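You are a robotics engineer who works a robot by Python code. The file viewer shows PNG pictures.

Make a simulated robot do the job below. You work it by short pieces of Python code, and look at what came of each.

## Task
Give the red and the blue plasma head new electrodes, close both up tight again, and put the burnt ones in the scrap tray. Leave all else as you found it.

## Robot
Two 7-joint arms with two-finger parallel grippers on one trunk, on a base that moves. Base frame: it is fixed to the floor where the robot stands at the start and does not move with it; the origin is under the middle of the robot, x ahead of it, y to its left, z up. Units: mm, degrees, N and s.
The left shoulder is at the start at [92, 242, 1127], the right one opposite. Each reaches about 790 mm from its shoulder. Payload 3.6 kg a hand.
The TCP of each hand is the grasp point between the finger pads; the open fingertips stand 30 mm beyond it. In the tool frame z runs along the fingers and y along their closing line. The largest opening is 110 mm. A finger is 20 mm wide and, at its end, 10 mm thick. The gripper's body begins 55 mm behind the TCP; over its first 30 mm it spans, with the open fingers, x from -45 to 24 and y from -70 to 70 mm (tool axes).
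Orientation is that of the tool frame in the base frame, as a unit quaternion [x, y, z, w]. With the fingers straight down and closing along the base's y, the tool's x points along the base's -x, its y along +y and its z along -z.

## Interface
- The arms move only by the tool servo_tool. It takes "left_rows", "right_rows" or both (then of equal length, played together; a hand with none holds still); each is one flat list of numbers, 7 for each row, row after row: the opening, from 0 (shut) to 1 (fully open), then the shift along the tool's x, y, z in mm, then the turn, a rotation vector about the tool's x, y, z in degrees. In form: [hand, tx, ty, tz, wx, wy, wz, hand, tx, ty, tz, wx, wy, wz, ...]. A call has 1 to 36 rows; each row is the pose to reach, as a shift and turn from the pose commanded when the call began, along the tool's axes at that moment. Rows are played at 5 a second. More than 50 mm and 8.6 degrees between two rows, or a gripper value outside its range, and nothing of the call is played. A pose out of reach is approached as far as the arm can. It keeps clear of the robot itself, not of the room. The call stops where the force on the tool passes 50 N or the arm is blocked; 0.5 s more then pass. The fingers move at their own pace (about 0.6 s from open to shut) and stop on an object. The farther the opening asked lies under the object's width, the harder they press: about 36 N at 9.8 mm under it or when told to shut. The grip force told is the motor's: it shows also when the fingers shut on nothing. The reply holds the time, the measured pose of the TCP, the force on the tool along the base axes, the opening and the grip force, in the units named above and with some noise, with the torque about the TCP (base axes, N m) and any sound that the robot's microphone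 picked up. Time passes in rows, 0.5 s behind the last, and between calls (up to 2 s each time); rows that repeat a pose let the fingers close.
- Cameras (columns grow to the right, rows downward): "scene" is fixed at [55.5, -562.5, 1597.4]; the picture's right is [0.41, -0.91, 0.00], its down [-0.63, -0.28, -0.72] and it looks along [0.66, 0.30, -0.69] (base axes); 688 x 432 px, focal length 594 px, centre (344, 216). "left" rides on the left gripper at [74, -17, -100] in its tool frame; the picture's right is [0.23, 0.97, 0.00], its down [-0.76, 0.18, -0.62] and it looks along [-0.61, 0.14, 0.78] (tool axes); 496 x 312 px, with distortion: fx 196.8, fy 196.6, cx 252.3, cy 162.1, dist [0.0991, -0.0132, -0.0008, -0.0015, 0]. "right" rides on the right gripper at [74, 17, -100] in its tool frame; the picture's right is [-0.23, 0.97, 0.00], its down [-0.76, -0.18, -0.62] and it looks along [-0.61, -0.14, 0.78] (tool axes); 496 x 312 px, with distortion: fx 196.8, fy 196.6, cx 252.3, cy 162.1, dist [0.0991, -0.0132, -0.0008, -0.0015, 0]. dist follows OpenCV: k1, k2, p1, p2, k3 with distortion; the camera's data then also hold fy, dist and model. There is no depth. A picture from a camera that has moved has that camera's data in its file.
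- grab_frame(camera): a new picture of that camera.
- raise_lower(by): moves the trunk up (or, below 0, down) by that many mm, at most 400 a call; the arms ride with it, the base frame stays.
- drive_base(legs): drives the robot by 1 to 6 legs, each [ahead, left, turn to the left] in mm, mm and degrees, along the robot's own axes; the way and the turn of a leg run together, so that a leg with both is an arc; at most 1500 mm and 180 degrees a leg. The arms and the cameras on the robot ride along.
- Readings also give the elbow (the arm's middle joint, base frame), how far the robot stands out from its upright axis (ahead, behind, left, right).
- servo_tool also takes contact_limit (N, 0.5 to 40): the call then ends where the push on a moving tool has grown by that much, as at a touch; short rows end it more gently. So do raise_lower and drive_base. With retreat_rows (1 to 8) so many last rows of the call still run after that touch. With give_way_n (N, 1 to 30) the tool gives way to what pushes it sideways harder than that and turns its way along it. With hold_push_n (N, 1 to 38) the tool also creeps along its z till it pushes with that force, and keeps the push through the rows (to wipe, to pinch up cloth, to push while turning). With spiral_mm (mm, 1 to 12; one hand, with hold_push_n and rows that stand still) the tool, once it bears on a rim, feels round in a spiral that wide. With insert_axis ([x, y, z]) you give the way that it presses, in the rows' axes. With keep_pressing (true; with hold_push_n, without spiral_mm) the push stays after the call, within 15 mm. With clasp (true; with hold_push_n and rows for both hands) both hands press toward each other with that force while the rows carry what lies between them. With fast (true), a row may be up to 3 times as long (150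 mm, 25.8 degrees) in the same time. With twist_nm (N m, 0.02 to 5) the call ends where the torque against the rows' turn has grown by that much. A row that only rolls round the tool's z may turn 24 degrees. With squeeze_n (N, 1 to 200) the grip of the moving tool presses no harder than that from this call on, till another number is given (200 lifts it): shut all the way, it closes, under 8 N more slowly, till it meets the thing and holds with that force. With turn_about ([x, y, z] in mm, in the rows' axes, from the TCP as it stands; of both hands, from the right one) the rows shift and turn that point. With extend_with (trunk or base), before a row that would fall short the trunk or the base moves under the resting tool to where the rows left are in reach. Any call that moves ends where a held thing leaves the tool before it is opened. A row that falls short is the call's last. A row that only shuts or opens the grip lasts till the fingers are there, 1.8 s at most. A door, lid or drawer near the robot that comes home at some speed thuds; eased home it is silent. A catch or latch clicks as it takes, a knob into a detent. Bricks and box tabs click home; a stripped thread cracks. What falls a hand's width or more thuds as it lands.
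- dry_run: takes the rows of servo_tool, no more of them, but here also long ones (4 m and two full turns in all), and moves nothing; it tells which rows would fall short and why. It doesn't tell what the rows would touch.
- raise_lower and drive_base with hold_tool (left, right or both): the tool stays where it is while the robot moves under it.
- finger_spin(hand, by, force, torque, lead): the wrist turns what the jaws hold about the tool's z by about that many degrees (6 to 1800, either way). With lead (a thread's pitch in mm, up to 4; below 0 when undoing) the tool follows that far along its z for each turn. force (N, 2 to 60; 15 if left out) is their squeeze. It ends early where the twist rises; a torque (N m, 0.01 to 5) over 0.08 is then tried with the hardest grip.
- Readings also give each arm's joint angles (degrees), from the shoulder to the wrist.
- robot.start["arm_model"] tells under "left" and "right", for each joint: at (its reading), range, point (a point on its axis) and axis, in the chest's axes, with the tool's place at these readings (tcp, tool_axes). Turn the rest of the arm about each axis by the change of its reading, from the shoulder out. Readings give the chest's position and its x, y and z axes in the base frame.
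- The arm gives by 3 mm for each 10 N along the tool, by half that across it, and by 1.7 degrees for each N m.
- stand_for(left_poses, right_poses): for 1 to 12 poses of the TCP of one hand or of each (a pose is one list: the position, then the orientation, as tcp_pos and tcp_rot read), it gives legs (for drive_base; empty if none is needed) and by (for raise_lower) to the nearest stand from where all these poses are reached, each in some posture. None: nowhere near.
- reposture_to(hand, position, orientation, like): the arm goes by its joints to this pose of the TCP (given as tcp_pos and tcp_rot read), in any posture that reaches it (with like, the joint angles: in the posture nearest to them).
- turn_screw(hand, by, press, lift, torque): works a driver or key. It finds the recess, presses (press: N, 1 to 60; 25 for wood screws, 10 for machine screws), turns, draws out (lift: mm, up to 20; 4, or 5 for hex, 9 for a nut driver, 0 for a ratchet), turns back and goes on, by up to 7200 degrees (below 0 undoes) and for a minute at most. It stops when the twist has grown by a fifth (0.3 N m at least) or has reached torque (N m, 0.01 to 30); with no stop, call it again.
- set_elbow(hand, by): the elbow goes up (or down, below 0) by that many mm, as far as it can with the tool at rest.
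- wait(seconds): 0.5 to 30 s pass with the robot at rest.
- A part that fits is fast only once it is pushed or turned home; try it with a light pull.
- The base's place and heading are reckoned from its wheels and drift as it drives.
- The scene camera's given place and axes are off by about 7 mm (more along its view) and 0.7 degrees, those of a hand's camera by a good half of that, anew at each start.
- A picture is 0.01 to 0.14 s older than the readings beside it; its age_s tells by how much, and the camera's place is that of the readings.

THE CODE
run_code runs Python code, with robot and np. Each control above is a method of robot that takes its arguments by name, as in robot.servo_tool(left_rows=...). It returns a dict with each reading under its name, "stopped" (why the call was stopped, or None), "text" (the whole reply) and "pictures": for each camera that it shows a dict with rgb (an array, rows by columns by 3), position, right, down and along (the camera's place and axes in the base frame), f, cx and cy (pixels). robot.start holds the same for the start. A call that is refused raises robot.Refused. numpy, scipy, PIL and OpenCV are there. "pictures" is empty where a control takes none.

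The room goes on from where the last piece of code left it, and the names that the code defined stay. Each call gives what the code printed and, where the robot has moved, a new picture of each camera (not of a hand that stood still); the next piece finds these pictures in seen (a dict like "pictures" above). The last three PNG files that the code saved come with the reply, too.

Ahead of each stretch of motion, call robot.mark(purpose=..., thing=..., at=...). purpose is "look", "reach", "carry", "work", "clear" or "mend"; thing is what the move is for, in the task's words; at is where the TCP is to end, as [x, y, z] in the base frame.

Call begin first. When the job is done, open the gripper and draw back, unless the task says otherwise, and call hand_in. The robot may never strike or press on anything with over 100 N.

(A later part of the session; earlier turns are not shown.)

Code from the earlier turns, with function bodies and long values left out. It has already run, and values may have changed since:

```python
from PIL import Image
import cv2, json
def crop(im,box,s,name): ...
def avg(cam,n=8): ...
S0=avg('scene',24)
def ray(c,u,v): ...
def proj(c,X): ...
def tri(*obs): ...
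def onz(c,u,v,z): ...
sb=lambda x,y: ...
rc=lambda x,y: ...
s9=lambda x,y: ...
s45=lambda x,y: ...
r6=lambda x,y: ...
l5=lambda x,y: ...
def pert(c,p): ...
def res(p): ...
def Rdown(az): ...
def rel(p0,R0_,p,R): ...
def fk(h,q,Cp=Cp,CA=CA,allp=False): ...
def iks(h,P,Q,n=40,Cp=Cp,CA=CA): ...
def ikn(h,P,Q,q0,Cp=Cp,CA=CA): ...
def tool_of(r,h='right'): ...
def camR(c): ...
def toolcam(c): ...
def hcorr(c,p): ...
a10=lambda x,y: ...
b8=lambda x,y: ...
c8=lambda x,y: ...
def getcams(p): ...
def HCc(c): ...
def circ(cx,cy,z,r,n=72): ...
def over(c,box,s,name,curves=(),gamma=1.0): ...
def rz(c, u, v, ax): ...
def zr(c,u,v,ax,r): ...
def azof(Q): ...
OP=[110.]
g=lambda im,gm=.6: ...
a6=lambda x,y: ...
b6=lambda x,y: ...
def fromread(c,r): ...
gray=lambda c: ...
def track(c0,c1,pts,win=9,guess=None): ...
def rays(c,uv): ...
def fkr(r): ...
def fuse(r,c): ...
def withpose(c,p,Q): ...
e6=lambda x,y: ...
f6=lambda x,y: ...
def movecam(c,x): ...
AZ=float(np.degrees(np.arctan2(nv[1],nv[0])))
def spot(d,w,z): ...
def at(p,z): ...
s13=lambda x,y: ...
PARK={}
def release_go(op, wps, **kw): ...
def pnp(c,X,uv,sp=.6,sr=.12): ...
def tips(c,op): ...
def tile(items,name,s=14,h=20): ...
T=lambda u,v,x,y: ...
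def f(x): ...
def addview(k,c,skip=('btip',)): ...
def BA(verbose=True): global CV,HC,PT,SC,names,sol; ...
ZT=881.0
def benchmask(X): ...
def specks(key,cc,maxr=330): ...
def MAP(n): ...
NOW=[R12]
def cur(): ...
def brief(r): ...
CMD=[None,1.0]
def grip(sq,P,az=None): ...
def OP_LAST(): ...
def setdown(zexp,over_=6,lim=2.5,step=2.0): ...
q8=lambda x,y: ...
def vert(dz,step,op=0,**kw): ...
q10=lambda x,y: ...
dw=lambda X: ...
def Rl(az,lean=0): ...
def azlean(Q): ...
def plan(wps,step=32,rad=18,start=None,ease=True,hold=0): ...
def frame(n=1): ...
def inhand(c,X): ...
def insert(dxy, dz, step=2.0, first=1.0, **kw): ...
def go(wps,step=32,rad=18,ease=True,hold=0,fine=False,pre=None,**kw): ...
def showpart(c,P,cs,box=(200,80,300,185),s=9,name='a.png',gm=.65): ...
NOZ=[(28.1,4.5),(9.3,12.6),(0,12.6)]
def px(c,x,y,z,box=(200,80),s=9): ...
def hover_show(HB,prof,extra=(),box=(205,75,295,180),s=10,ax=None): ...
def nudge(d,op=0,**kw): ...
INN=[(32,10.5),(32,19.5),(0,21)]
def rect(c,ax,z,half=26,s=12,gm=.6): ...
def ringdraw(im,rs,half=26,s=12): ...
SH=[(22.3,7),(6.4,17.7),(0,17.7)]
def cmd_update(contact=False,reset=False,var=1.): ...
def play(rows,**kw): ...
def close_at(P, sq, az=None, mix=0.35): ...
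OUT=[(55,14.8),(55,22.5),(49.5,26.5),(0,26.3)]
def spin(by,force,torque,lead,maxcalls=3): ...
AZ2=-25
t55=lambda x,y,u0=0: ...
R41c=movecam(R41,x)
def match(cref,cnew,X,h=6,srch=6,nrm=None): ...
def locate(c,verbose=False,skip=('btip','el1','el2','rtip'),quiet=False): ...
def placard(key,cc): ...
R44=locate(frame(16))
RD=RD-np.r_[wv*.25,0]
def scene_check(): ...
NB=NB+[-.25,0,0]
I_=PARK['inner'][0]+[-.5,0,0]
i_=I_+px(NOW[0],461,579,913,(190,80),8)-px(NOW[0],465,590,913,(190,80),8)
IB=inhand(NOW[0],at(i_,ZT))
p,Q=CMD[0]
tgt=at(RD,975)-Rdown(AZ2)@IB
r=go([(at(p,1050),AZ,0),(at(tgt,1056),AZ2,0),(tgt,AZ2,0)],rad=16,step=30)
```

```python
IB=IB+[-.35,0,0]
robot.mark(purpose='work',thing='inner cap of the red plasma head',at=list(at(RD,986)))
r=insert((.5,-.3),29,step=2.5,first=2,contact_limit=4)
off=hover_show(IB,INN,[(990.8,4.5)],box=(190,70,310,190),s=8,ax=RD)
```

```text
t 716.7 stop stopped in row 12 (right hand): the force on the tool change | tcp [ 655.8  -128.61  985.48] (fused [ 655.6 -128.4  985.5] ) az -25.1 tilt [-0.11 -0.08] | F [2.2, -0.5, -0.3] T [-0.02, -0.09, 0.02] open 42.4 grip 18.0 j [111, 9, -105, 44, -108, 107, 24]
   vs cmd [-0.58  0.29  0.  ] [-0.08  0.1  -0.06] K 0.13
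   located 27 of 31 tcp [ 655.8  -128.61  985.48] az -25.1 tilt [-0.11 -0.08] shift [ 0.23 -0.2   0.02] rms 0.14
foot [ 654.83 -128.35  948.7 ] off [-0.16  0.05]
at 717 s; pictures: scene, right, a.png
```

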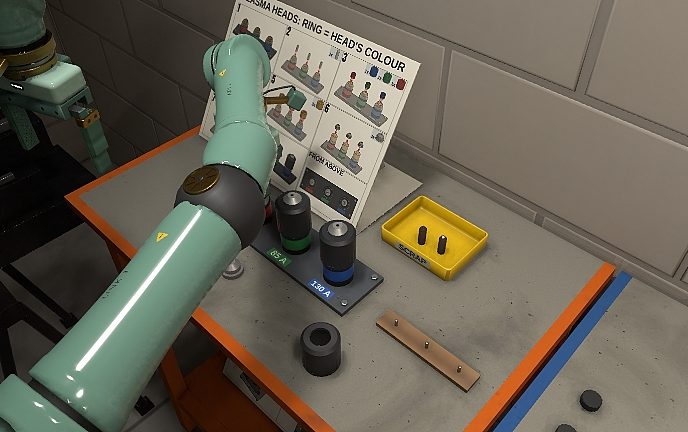

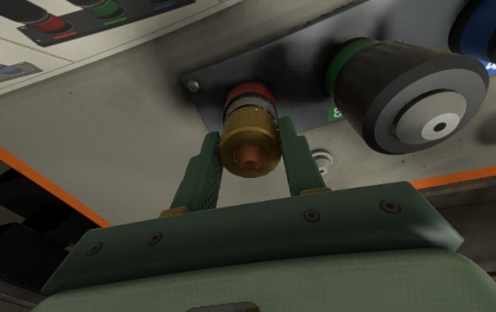

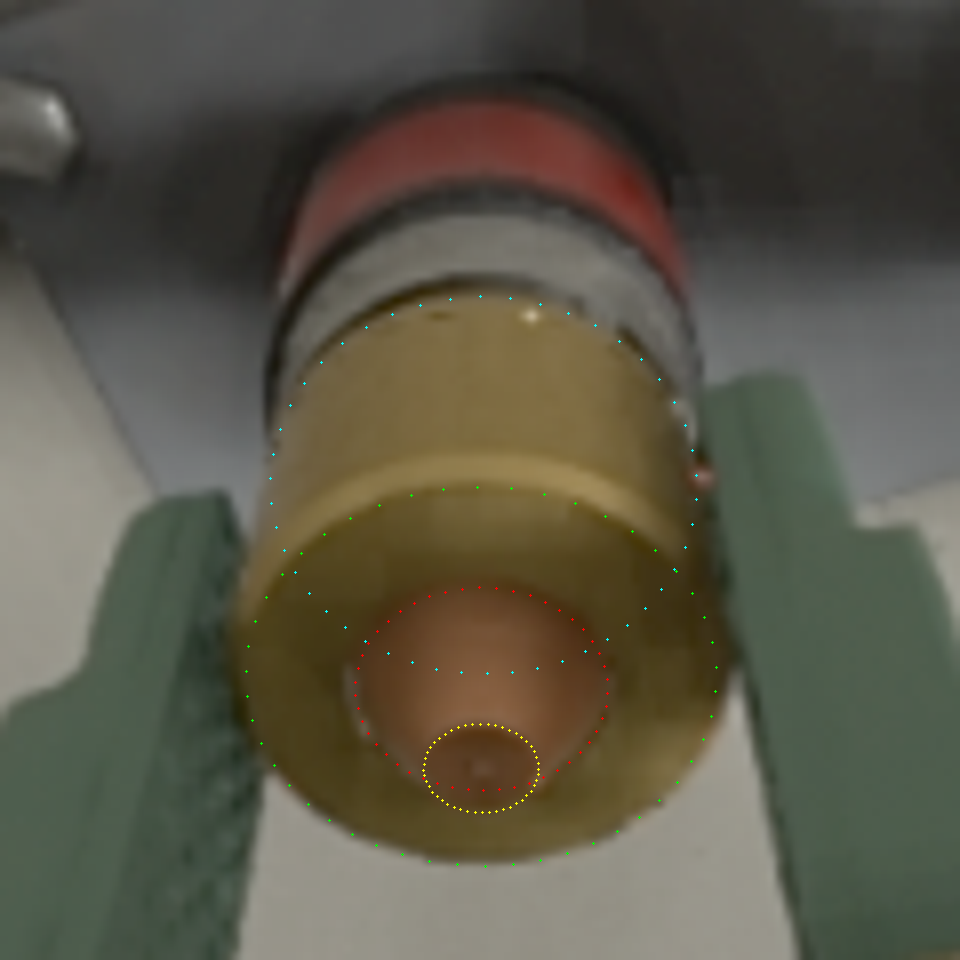

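```python
robot.mark(purpose='work',thing='inner cap of the red plasma head',at=list(at(RD,981)))
r=spin(1620,15,.5,1.5,2)
R50=locate(frame(20))
A_=ringdraw(rect(R44,RD,976.3),[19.5,10.5]);B_=ringdraw(rect(R50,RD,976.3),[19.5,10.5])
Image.fromarray(np.hstack([A_,B_])).save('a.png')
for im in(A_,B_):
    col=im[:,290:335].astype(float).mean((1,2));d=np.abs(np.gradient(cv2.GaussianBlur(col[:,None],(0,0),3)[:,0]))
    print([(a+int(d[a:b].argmax())-312)/12 for a,b in((62,110),(520,580))])
scene_check()
```

```text
t 776.6 stop  | tcp [ 654.93 -127.7   980.98] (fused [ 654.3 -127.   981. ] ) az -155.5 tilt [0.15 0.19] | F [0.31, -0.12, -0.36] T [-0.01, 0.0, 0.01] open 64.2 grip 0.1 j [111, 10, -104, 46, -108, 106, 156]
   >> ['fingers rolled: 1030.0', 'strokes: 7']
t 811.9 stop the twist at the wrist rose to the torque asked for | tcp [ 654.98 -127.94  981.61] (fused [ 654.5 -128.   982. ] ) az -33.9 tilt [-0.43  0.15] | F [-1.13, -0.14, -0.5] T [-0.04, 0.0, -0.01] open 64.7 grip 0.1 j [113, 9, -110, 44, -101, 104, 34]
   >> ['fingers rolled: 238.0', 'strokes: 4', 'stopped: the twist at the wrist rose to the torque asked for']
total 1268.0
   located 31 of 34 tcp [ 654.98 -127.95  981.63] az -33.9 tilt [-0.44  0.16] shift [ 0.53  0.07 -0.41] rms 0.16
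[-19.75, 19.5]
[-19.833333333333332, 19.5]
at 812 s; pictures: scene, right, a.png, b.png
```

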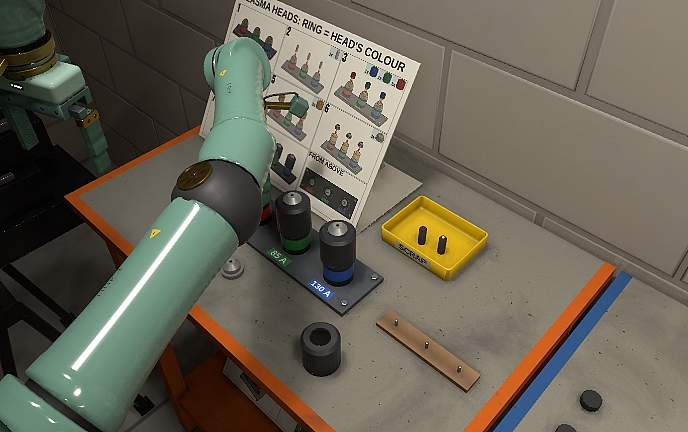

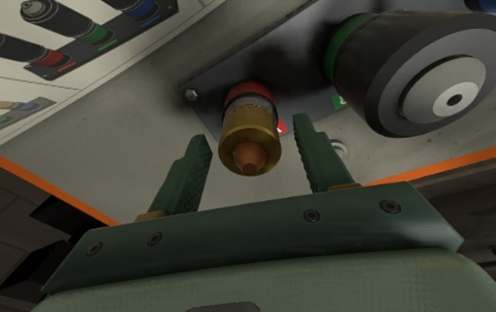

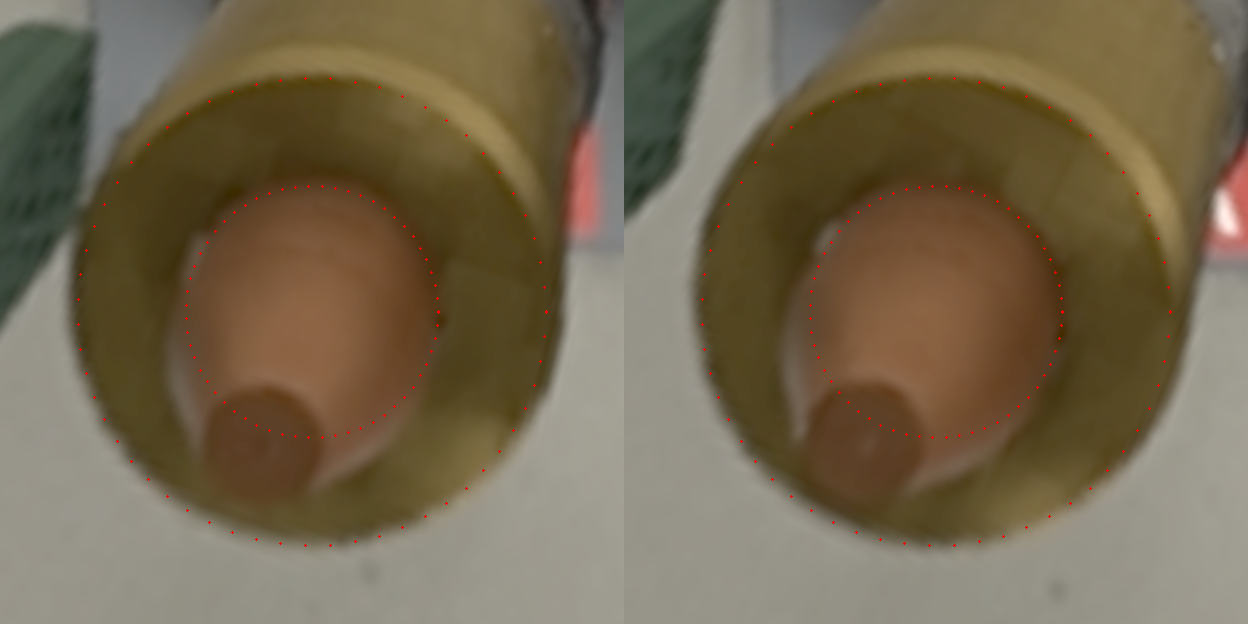

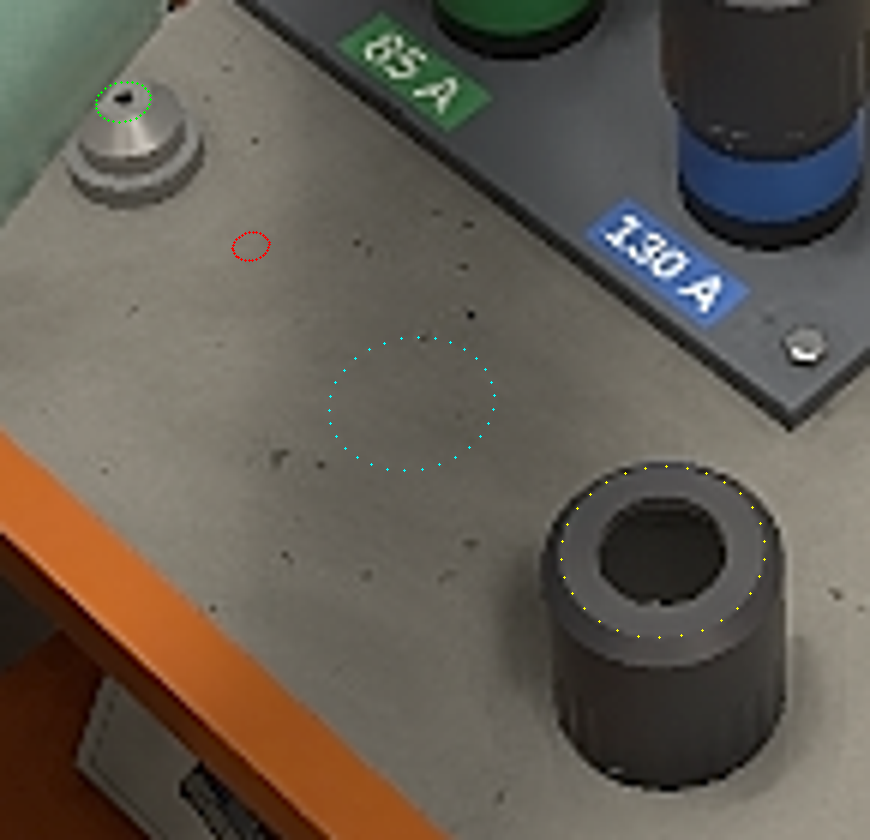

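```python
p,Q=CMD[0];S_=PARK['shield']
robot.mark(purpose='reach',thing='shield of the red plasma head',at=list(at(S_,919.5)))
r=go([(at(p,1048),-30,56),(at(S_,1036),AZ,44),(at(S_,920),AZ,44)],step=34,rad=18)
showpart(NOW[0],S_,[(ZT+z,r_) for z,r_ in SH],box=(200,80,300,185),s=9)
```

```text
t 814.3 stop  | tcp [ 537.61 -148.48  920.68] (fused [ 537.1 -147.8  920.4] ) az -19.8 tilt [0.02 0.05] | F [0.7, 0.5, -0.6] T [-0.01, 0.01, 0.01] open 44.6 grip 0.1 j [112, 30, -109, 93, -108, 91, 53]
   vs cmd [-0.74 -1.69  0.68] [ 0.05 -0.02 -0.3 ] K 0.18
at 814 s; pictures: scene, right, a.png
```

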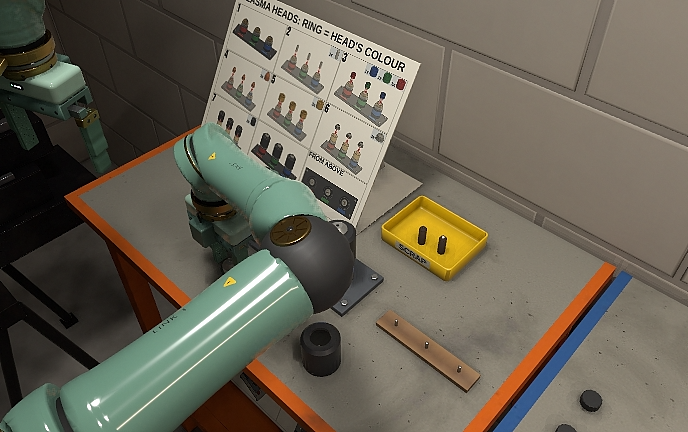

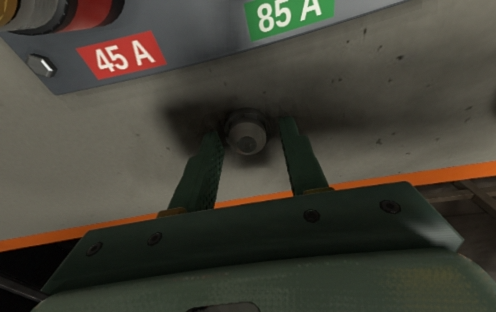

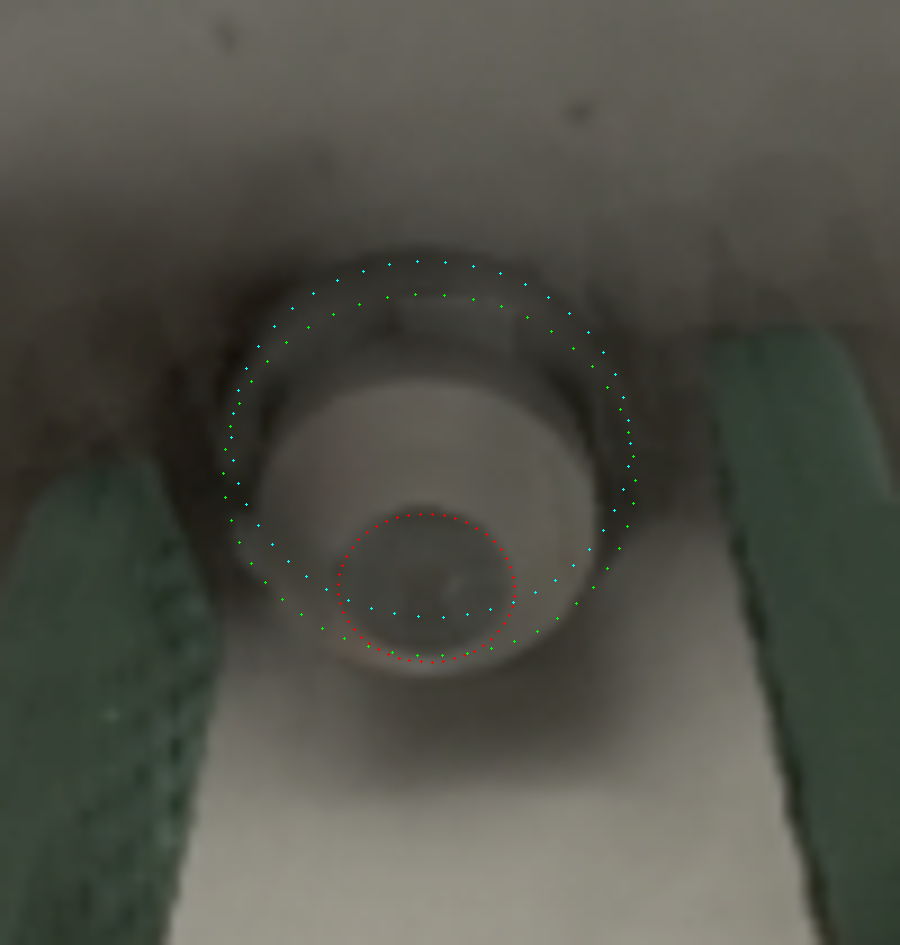

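```python
s_=px(NOW[0],425,581,ZT+22.3);print(s_)
robot.mark(purpose='carry',thing='shield of the red plasma head',at=list(at(RD,1024)))
r=close_at(at(s_,919.3),12,AZ,mix=1)
assert 26<r['right_opening']<30 and r['right_grasp_force']>6
SB=inhand(NOW[0],at(s_,ZT));SB[1]=0.1;print(SB)
p,Q=CMD[0];tgt=at(RD,986)-Rdown(AZ2)@SB
r=go([(at(p,1046),AZ,0),(at(tgt,1052),AZ2,0),(tgt,AZ2,0)],rad=14,step=28)
off=hover_show(SB,SH,[(976.3,19.5)],box=(200,70,300,175),s=9,ax=RD)
print('by cmd',(CMD[0][0]+CMD[0][1]@SB-RD)[:2])
```

```text
[ 539.17 -147.18  903.3 ]
t 816.0 stop  | tcp [ 539.98 -147.3   918.88] (fused [ 538.9 -146.6  918.4] ) az -19.8 tilt [-0.07  0.07] | F [-0.7, 0.1, 1.8] T [-0.01, 0.01, -0.02] open 27.5 grip 10.9 j [112, 30, -109, 92, -108, 91, 52]
   vs cmd [ 0.21 -1.51  0.14] [ 0.07  0.07 -0.29] K 0.50
[-0.76  0.1  37.88]
t 818.8 stop  | tcp [ 654.86 -127.81 1023.89] (fused [ 654.8 -127.  1024.2] ) az -24.8 tilt [ 0.21 -0.17] | F [-0.8, -0.8, 0.0] T [0.03, -0.03, 0.0] open 27.5 grip 10.3 j [117, 7, -111, 42, -101, 108, 22]
   vs cmd [-0.86  0.82  0.01] [-0.17 -0.21  0.22] K 0.11
   located 38 of 40 tcp [ 654.85 -127.81 1023.88] az -24.8 tilt [ 0.21 -0.17] shift [ 0.07 -0.8  -0.29] rms 0.18
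foot [ 654.27 -127.69  986.  ] off [-0.72  0.71]
by cmd [-0.08  0.08]
at 819 s; pictures: scene, right, a.png
```

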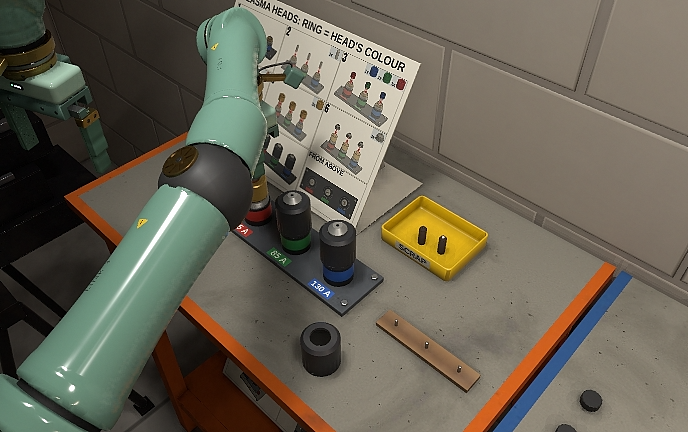

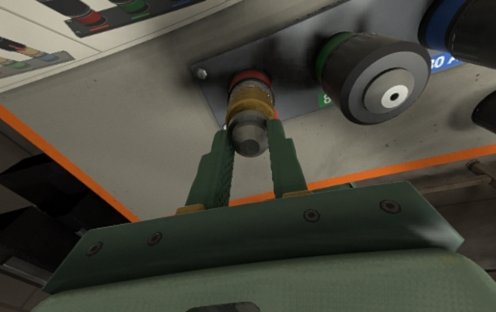

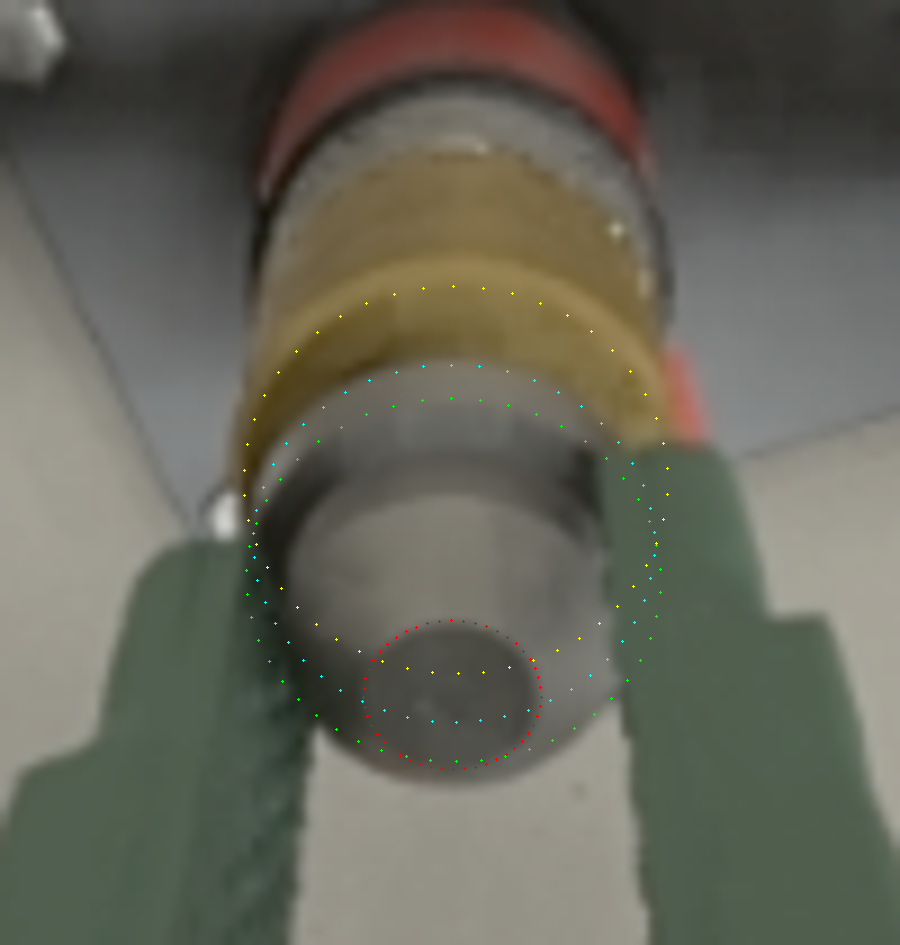

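```python
robot.mark(purpose='work',thing='shield of the red plasma head',at=list(at(RD,1014)))
r=insert((.35,-.35),13.5,step=1.8,first=1.2,contact_limit=3)
off=hover_show(SB,SH,[(998.9,7)],box=(200,70,300,175),s=9,ax=RD)
```

```text
t 820.9 stop stopped in row 8 (right hand): the force on the tool changed | tcp [ 655.7  -127.74 1013.45] (fused [ 655.6 -127.5 1013.7] ) az -24.7 tilt [ 0.26 -0.12] | F [0.2, 1.0, -1.0] T [0.01, 0.02, 0.03] open 27.5 grip 10.1 j [116, 8, -111, 42, -101, 107, 23]
   vs cmd [-0.3  1.   0. ] [-0.11 -0.25  0.25] K 0.30
   located 34 of 38 tcp [ 655.75 -127.74 1013.47] az -24.7 tilt [ 0.24 -0.11] shift [ 0.19 -0.28 -0.22] rms 0.18
foot [ 655.18 -127.59  975.58] off [0.19 0.82]
at 821 s; pictures: scene, right, a.png
```

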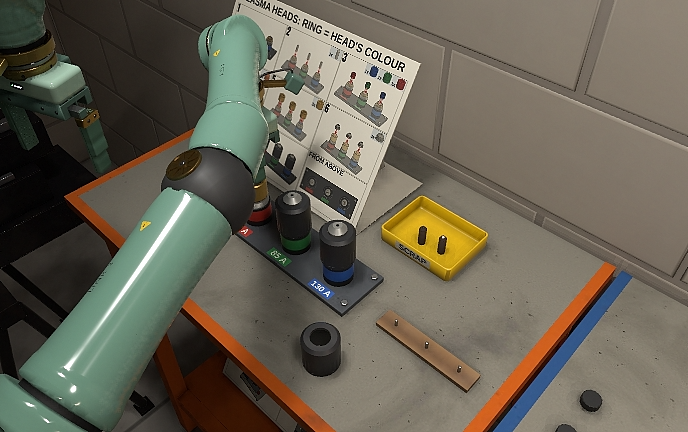

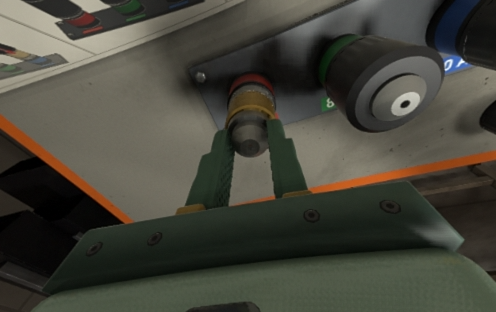

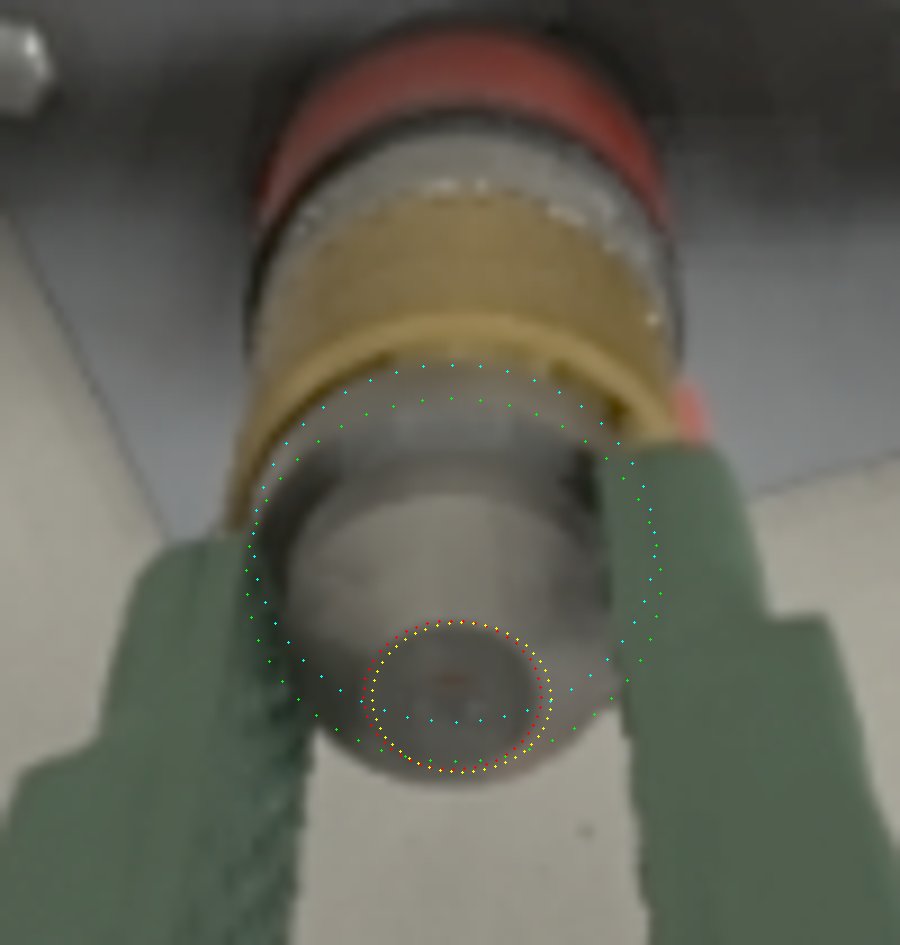

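```python
O_=PARK['outer'][0];p,Q=CMD[0]
nd=list(Q.T@np.array([-.15,-.7,0]));OP[0]=42
robot.mark(purpose='reach',thing='outer cap of the red plasma head',at=list(at(O_,927)))
rows=[0]+nd+[0,0,0]+[42/110]+nd+[0,0,0]+plan([(at(p,1056),AZ2,48),(at(O_,1036),AZ,70),(at(O_,927),AZ,70)],34,18,CMD[0])
r=play(rows);OP[0]=70
showpart(NOW[0],O_,[(ZT+z,r_) for z,r_ in OUT],box=(180,70,320,210),s=7)
S10=avg('scene',8);over(pert(S10,SC),(220,150,290,235),9,'b.png',[circ(RD[0],RD[1],z,r_,36) for z,r_ in [(998.9,7),(983,17.7),(976.3,19.5)]],.8)
```

```text
t 825.2 stop  | tcp [ 450.45 -346.47  927.13] (fused [ 449.3 -345.6  927.3] ) az -19.8 tilt [0.02 0.2 ] | F [-0.6, 0.4, -0.9] T [-0.02, -0.01, -0.01] open 69.5 grip 0.0 j [123, 68, -120, 114, -114, 94, 36]
   vs cmd [ 0.29 -0.07  0.13] [ 0.2  -0.02 -0.26] K 0.10
at 825 s; pictures: scene, right, a.png, b.png
```

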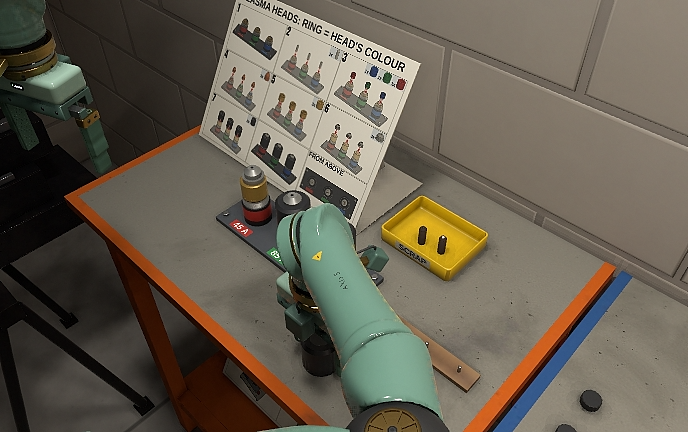

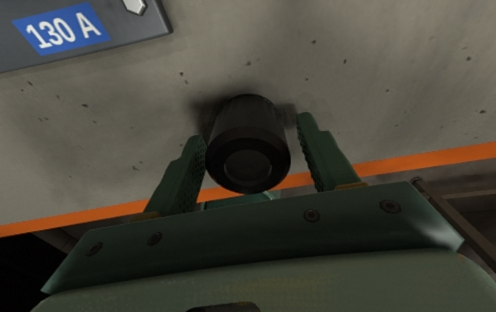

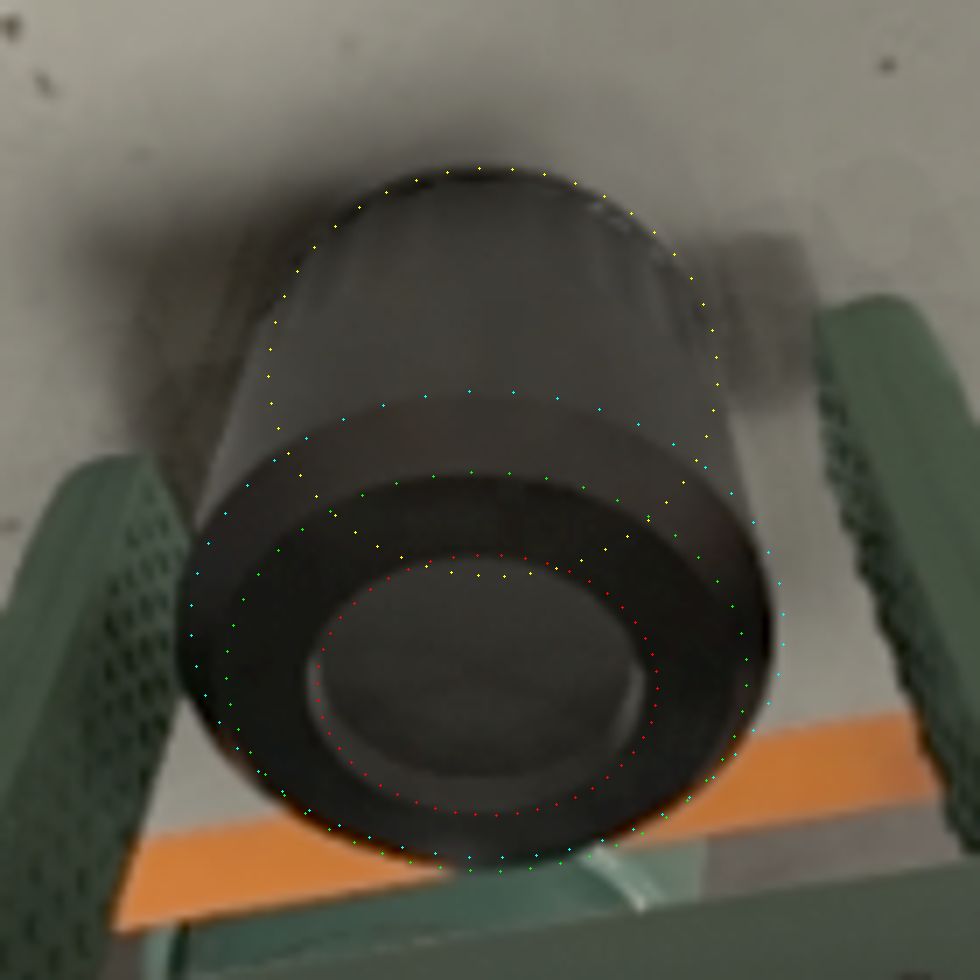

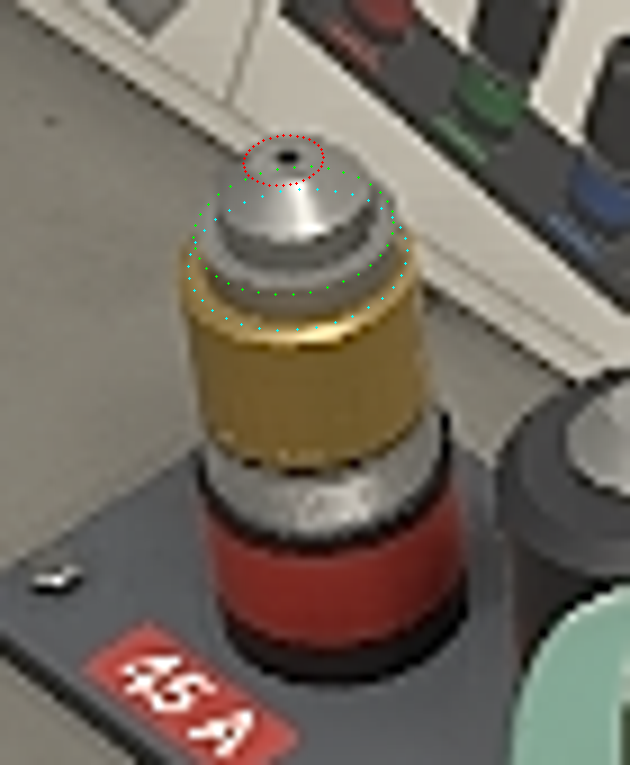

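```python
o_=O_+px(NOW[0],475,685,936,(180,70),7)-px(NOW[0],487,685,936,(180,70),7);print(o_)
robot.mark(purpose='carry',thing='outer cap of the red plasma head',at=list(at(RD,1036)))
r=close_at(at(o_,927),20,AZ,mix=1)
assert 51<r['right_opening']<55.5 and r['right_grasp_force']>10
OB=inhand(NOW[0],at(o_,ZT));OB[1]=0.1;print(OB)
p,Q=CMD[0];tgt=at(RD,990)-Rdown(AZ2)@OB
wps=[(at(p,1064),AZ,0),(at(tgt,1070),AZ2,0),(tgt,AZ2,0)]
d=robot.dry_run(right_rows=plan(wps,30,14,CMD[0]))['text'];print(d);assert 'every row' in d
r=go(wps,rad=14,step=30)
off=hover_show(OB,OUT,[(998.9,7)],box=(180,60,320,200),s=7,ax=RD)
print('by cmd',(CMD[0][0]+CMD[0][1]@OB-RD)[:2])
```

```text
[ 450.73 -345.53  926.62]
t 826.3 stop  | tcp [ 451.17 -345.04  926.96] (fused [ 449.4 -343.8  927.1] ) az -19.7 tilt [-0.06  0.21] | F [0.1, 0.8, 0.0] T [-0.02, 0.02, 0.03] open 53.6 grip 18.5 j [123, 68, -119, 114, -114, 94, 36]
   vs cmd [0.71 0.42 0.08] [ 0.21  0.06 -0.22] K 0.37
[-0.15  0.1  45.96]
every row is in reach
t 830.3 stop  | tcp [ 653.37 -126.57 1037.4 ] (fused [ 653.  -125.1 1038.4] ) az -25.1 tilt [ 0.05 -0.16] | F [0.1, 0.3, -0.3] T [-0.02, -0.04, -0.03] open 53.6 grip 18.7 j [118, 7, -110, 41, -102, 111, 20]
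   vs cmd [-1.79  1.81  1.44] [-0.16 -0.05 -0.13] K 0.09
   located 33 of 34 tcp [ 653.37 -126.57 1037.4 ] az -25.1 tilt [ 0.05 -0.16] shift [ 0.4  -1.52 -0.97] rms 0.15
foot [ 653.24 -126.73  991.45] off [-1.75  1.68]
by cmd [-0.15  0.15]
at 830 s; pictures: scene, right, a.png
```

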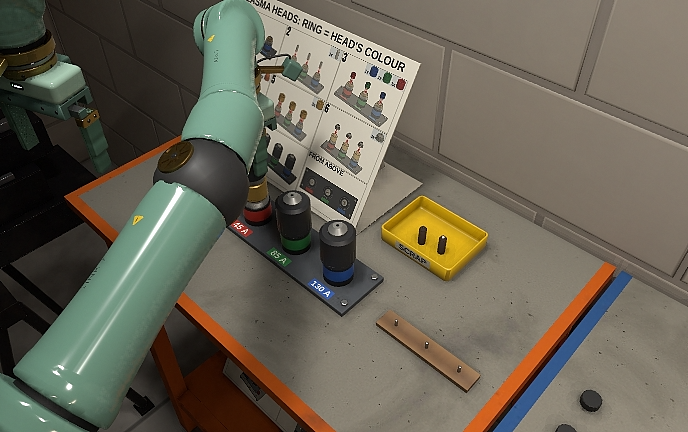

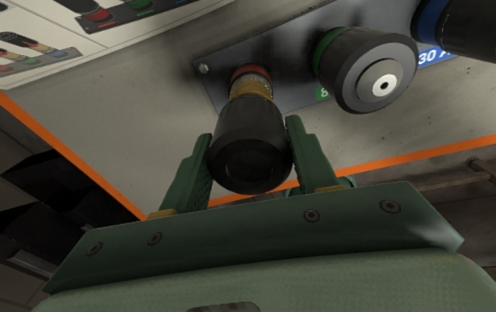

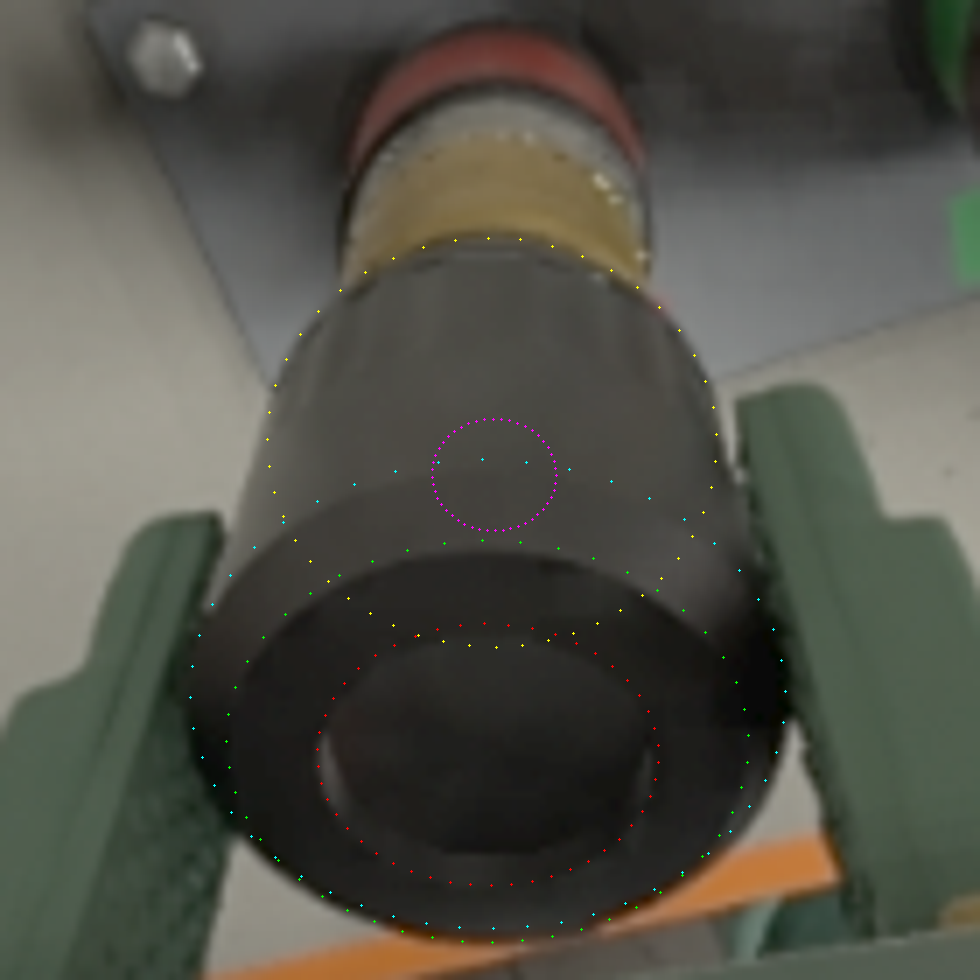

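```python
robot.mark(purpose='work',thing='outer cap of the red plasma head',at=list(at(RD,984)))
r=insert((1.0,-.95),10,step=4,first=2.5)
p,Q=cur();off=(p+Q@OB-RD)[:2];offc=(CMD[0][0]+CMD[0][1]@OB-RD)[:2];print('off',off,offc)
assert np.linalg.norm(off)<2.2
r=insert(tuple(-.5*(off+offc)),47,step=4,first=1.5,contact_limit=4)
off=hover_show(OB,OUT,[(998.9,7)],box=(180,60,320,200),s=7,ax=RD)
```

```text
t 831.2 stop  | tcp [ 655.3  -127.21 1026.78] (fused [ 654.9 -125.5 1026.7] ) az -25.1 tilt [ 0.01 -0.18] | F [0.7, 0.5, -1.2] T [0.01, 0.02, -0.02] open 53.6 grip 18.4 j [116, 7, -110, 41, -102, 110, 21]
   vs cmd [-0.71  1.96  0.7 ] [-0.17 -0.01 -0.07] K 0.35
off [0.14 1.02] [ 0.6  -0.16]
t 834.5 stop stopped in row 13 (right hand): the force on the tool change | tcp [ 655.51 -128.55  983.59] (fused [ 655.2 -127.6  983.8] ) az -25.1 tilt [0.12 0.08] | F [1.8, 2.8, 0.5] T [-0.04, -0.05, 0.0] open 53.6 grip 18.7 j [112, 9, -109, 44, -103, 104, 26]
   vs cmd [-0.15 -0.04  0.  ] [ 0.13 -0.11 -0.11] K 0.07
   located 28 of 30 tcp [ 655.51 -128.55  983.59] az -25.1 tilt [0.12 0.08] shift [ 0.33 -0.98 -0.16] rms 0.17
foot [ 655.43 -128.51  937.63] off [ 0.44 -0.11]
at 834 s; pictures: scene, right, a.png
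```

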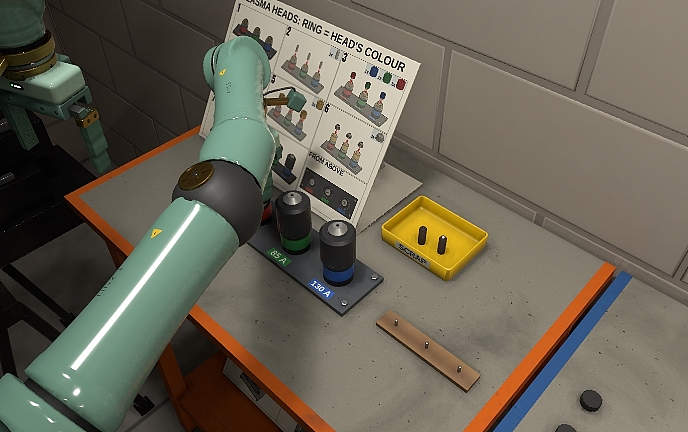

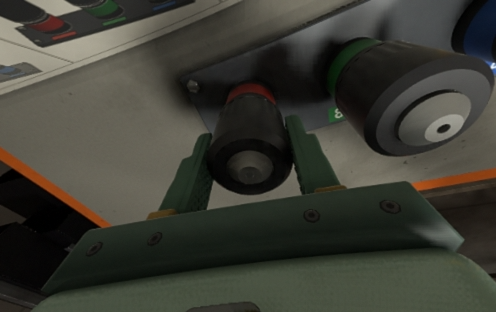

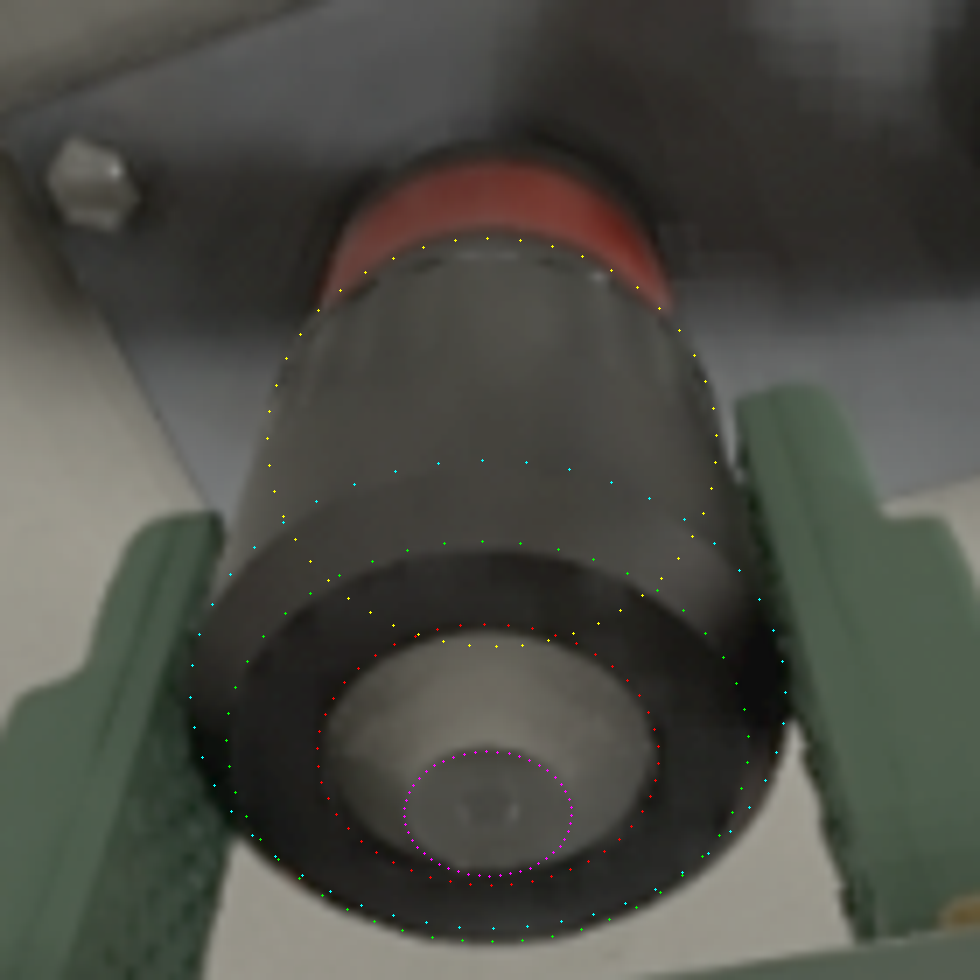

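```python
robot.mark(purpose='work',thing='outer cap of the red plasma head',at=list(at(RD,980)))
r=spin(1620,15,.5,1.5,2)
R60=locate(frame(20))
A_=ringdraw(rect(R41c,RD,988.7,30,10),[22.5,14.8],30,10);B_=ringdraw(rect(R60,RD,988.7,30,10),[22.5,14.8],30,10)
Image.fromarray(np.hstack([A_,B_])).save('a.png')
```

```text
located 4 of 5 tcp [ 654.83 -128.43  979.29] az 71.3 tilt [-0.09 -0.06] shift [ 0.57 -1.55 -0.  ] rms 0.12
t 915.8 stop the twist at the wrist rose to the torque asked for | tcp [ 654.83 -128.43  979.29] (fused [ 654.3 -126.9  979.3] ) az 71.3 tilt [-0.09 -0.06] | F [0.23, 0.45, -0.2] T [0.01, -0.01, 0.04] open 68.2 grip 0.0 j [114, 8, -114, 44, -97, 101, -70]
   >> ['fingers rolled: 1084.0', 'strokes: 10', 'stopped: the twist at the wrist rose to the torque asked for']
total 1084.0
   located 4 of 5 tcp [ 654.84 -128.43  979.3 ] az 71.3 tilt [-0.1  -0.06] shift [ 0.58 -1.55  0.01] rms 0.12
at 916 s; pictures: scene, right, a.png
```

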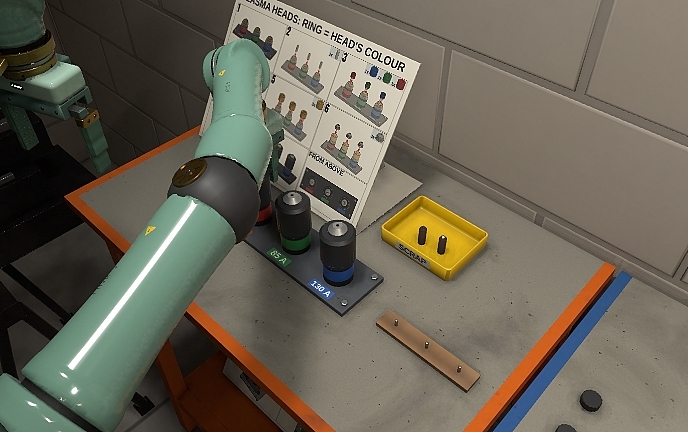

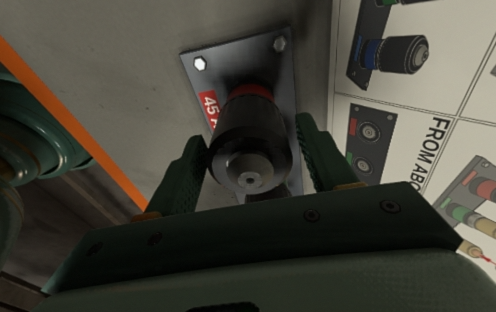

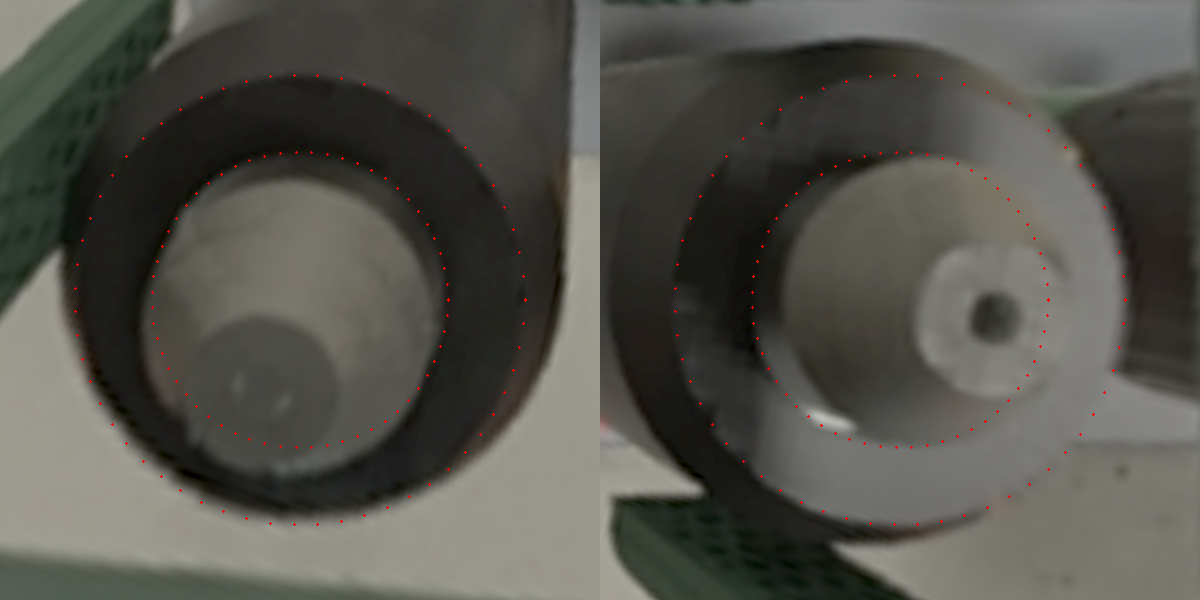

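```python
p,Q=CMD[0];END=np.array([480,-450,1110.])
wps=[(at(p,1068),70,72),(END,10,110)]
d=robot.dry_run(right_rows=plan(wps,34,22,CMD[0]))['text'];print(d);assert 'every row' in d
robot.mark(purpose='clear',thing='red plasma head',at=list(END))
r=go(wps,step=34,rad=22)
S11=avg('scene',20)
a=Image.fromarray(S0['rgb']).crop((205,150,500,400)).resize((885,750),Image.BICUBIC);b=Image.fromarray(S11['rgb']).crop((205,150,500,400)).resize((885,750),Image.BICUBIC)
Image.fromarray(np.hstack([np.asarray(a),np.asarray(b)])).save('a.png')
dd=np.abs(S0['rgb'].astype(int)-S11['rgb'].astype(int)).max(2);Image.fromarray(np.clip(dd*4,0,255).astype(np.uint8)).resize((1376,864)).save('b.png')
```

```text
every row is in reach
t 919.5 stop  | tcp [ 481.45 -448.56 1110.72] (fused [ 479.9 -447.5 1110.6] ) az 10.0 tilt [0.29 0.06] | F [0.0, 0.0, 0.2] T [0.04, -0.02, -0.04] open 107.6 grip 0.1 j [150, 65, -125, 88, -116, 125, -35]
   vs cmd [1.45 1.44 0.72] [ 0.06 -0.29 -0.03] K 0.18
at 919 s; pictures: scene, right, a.png, b.png
```

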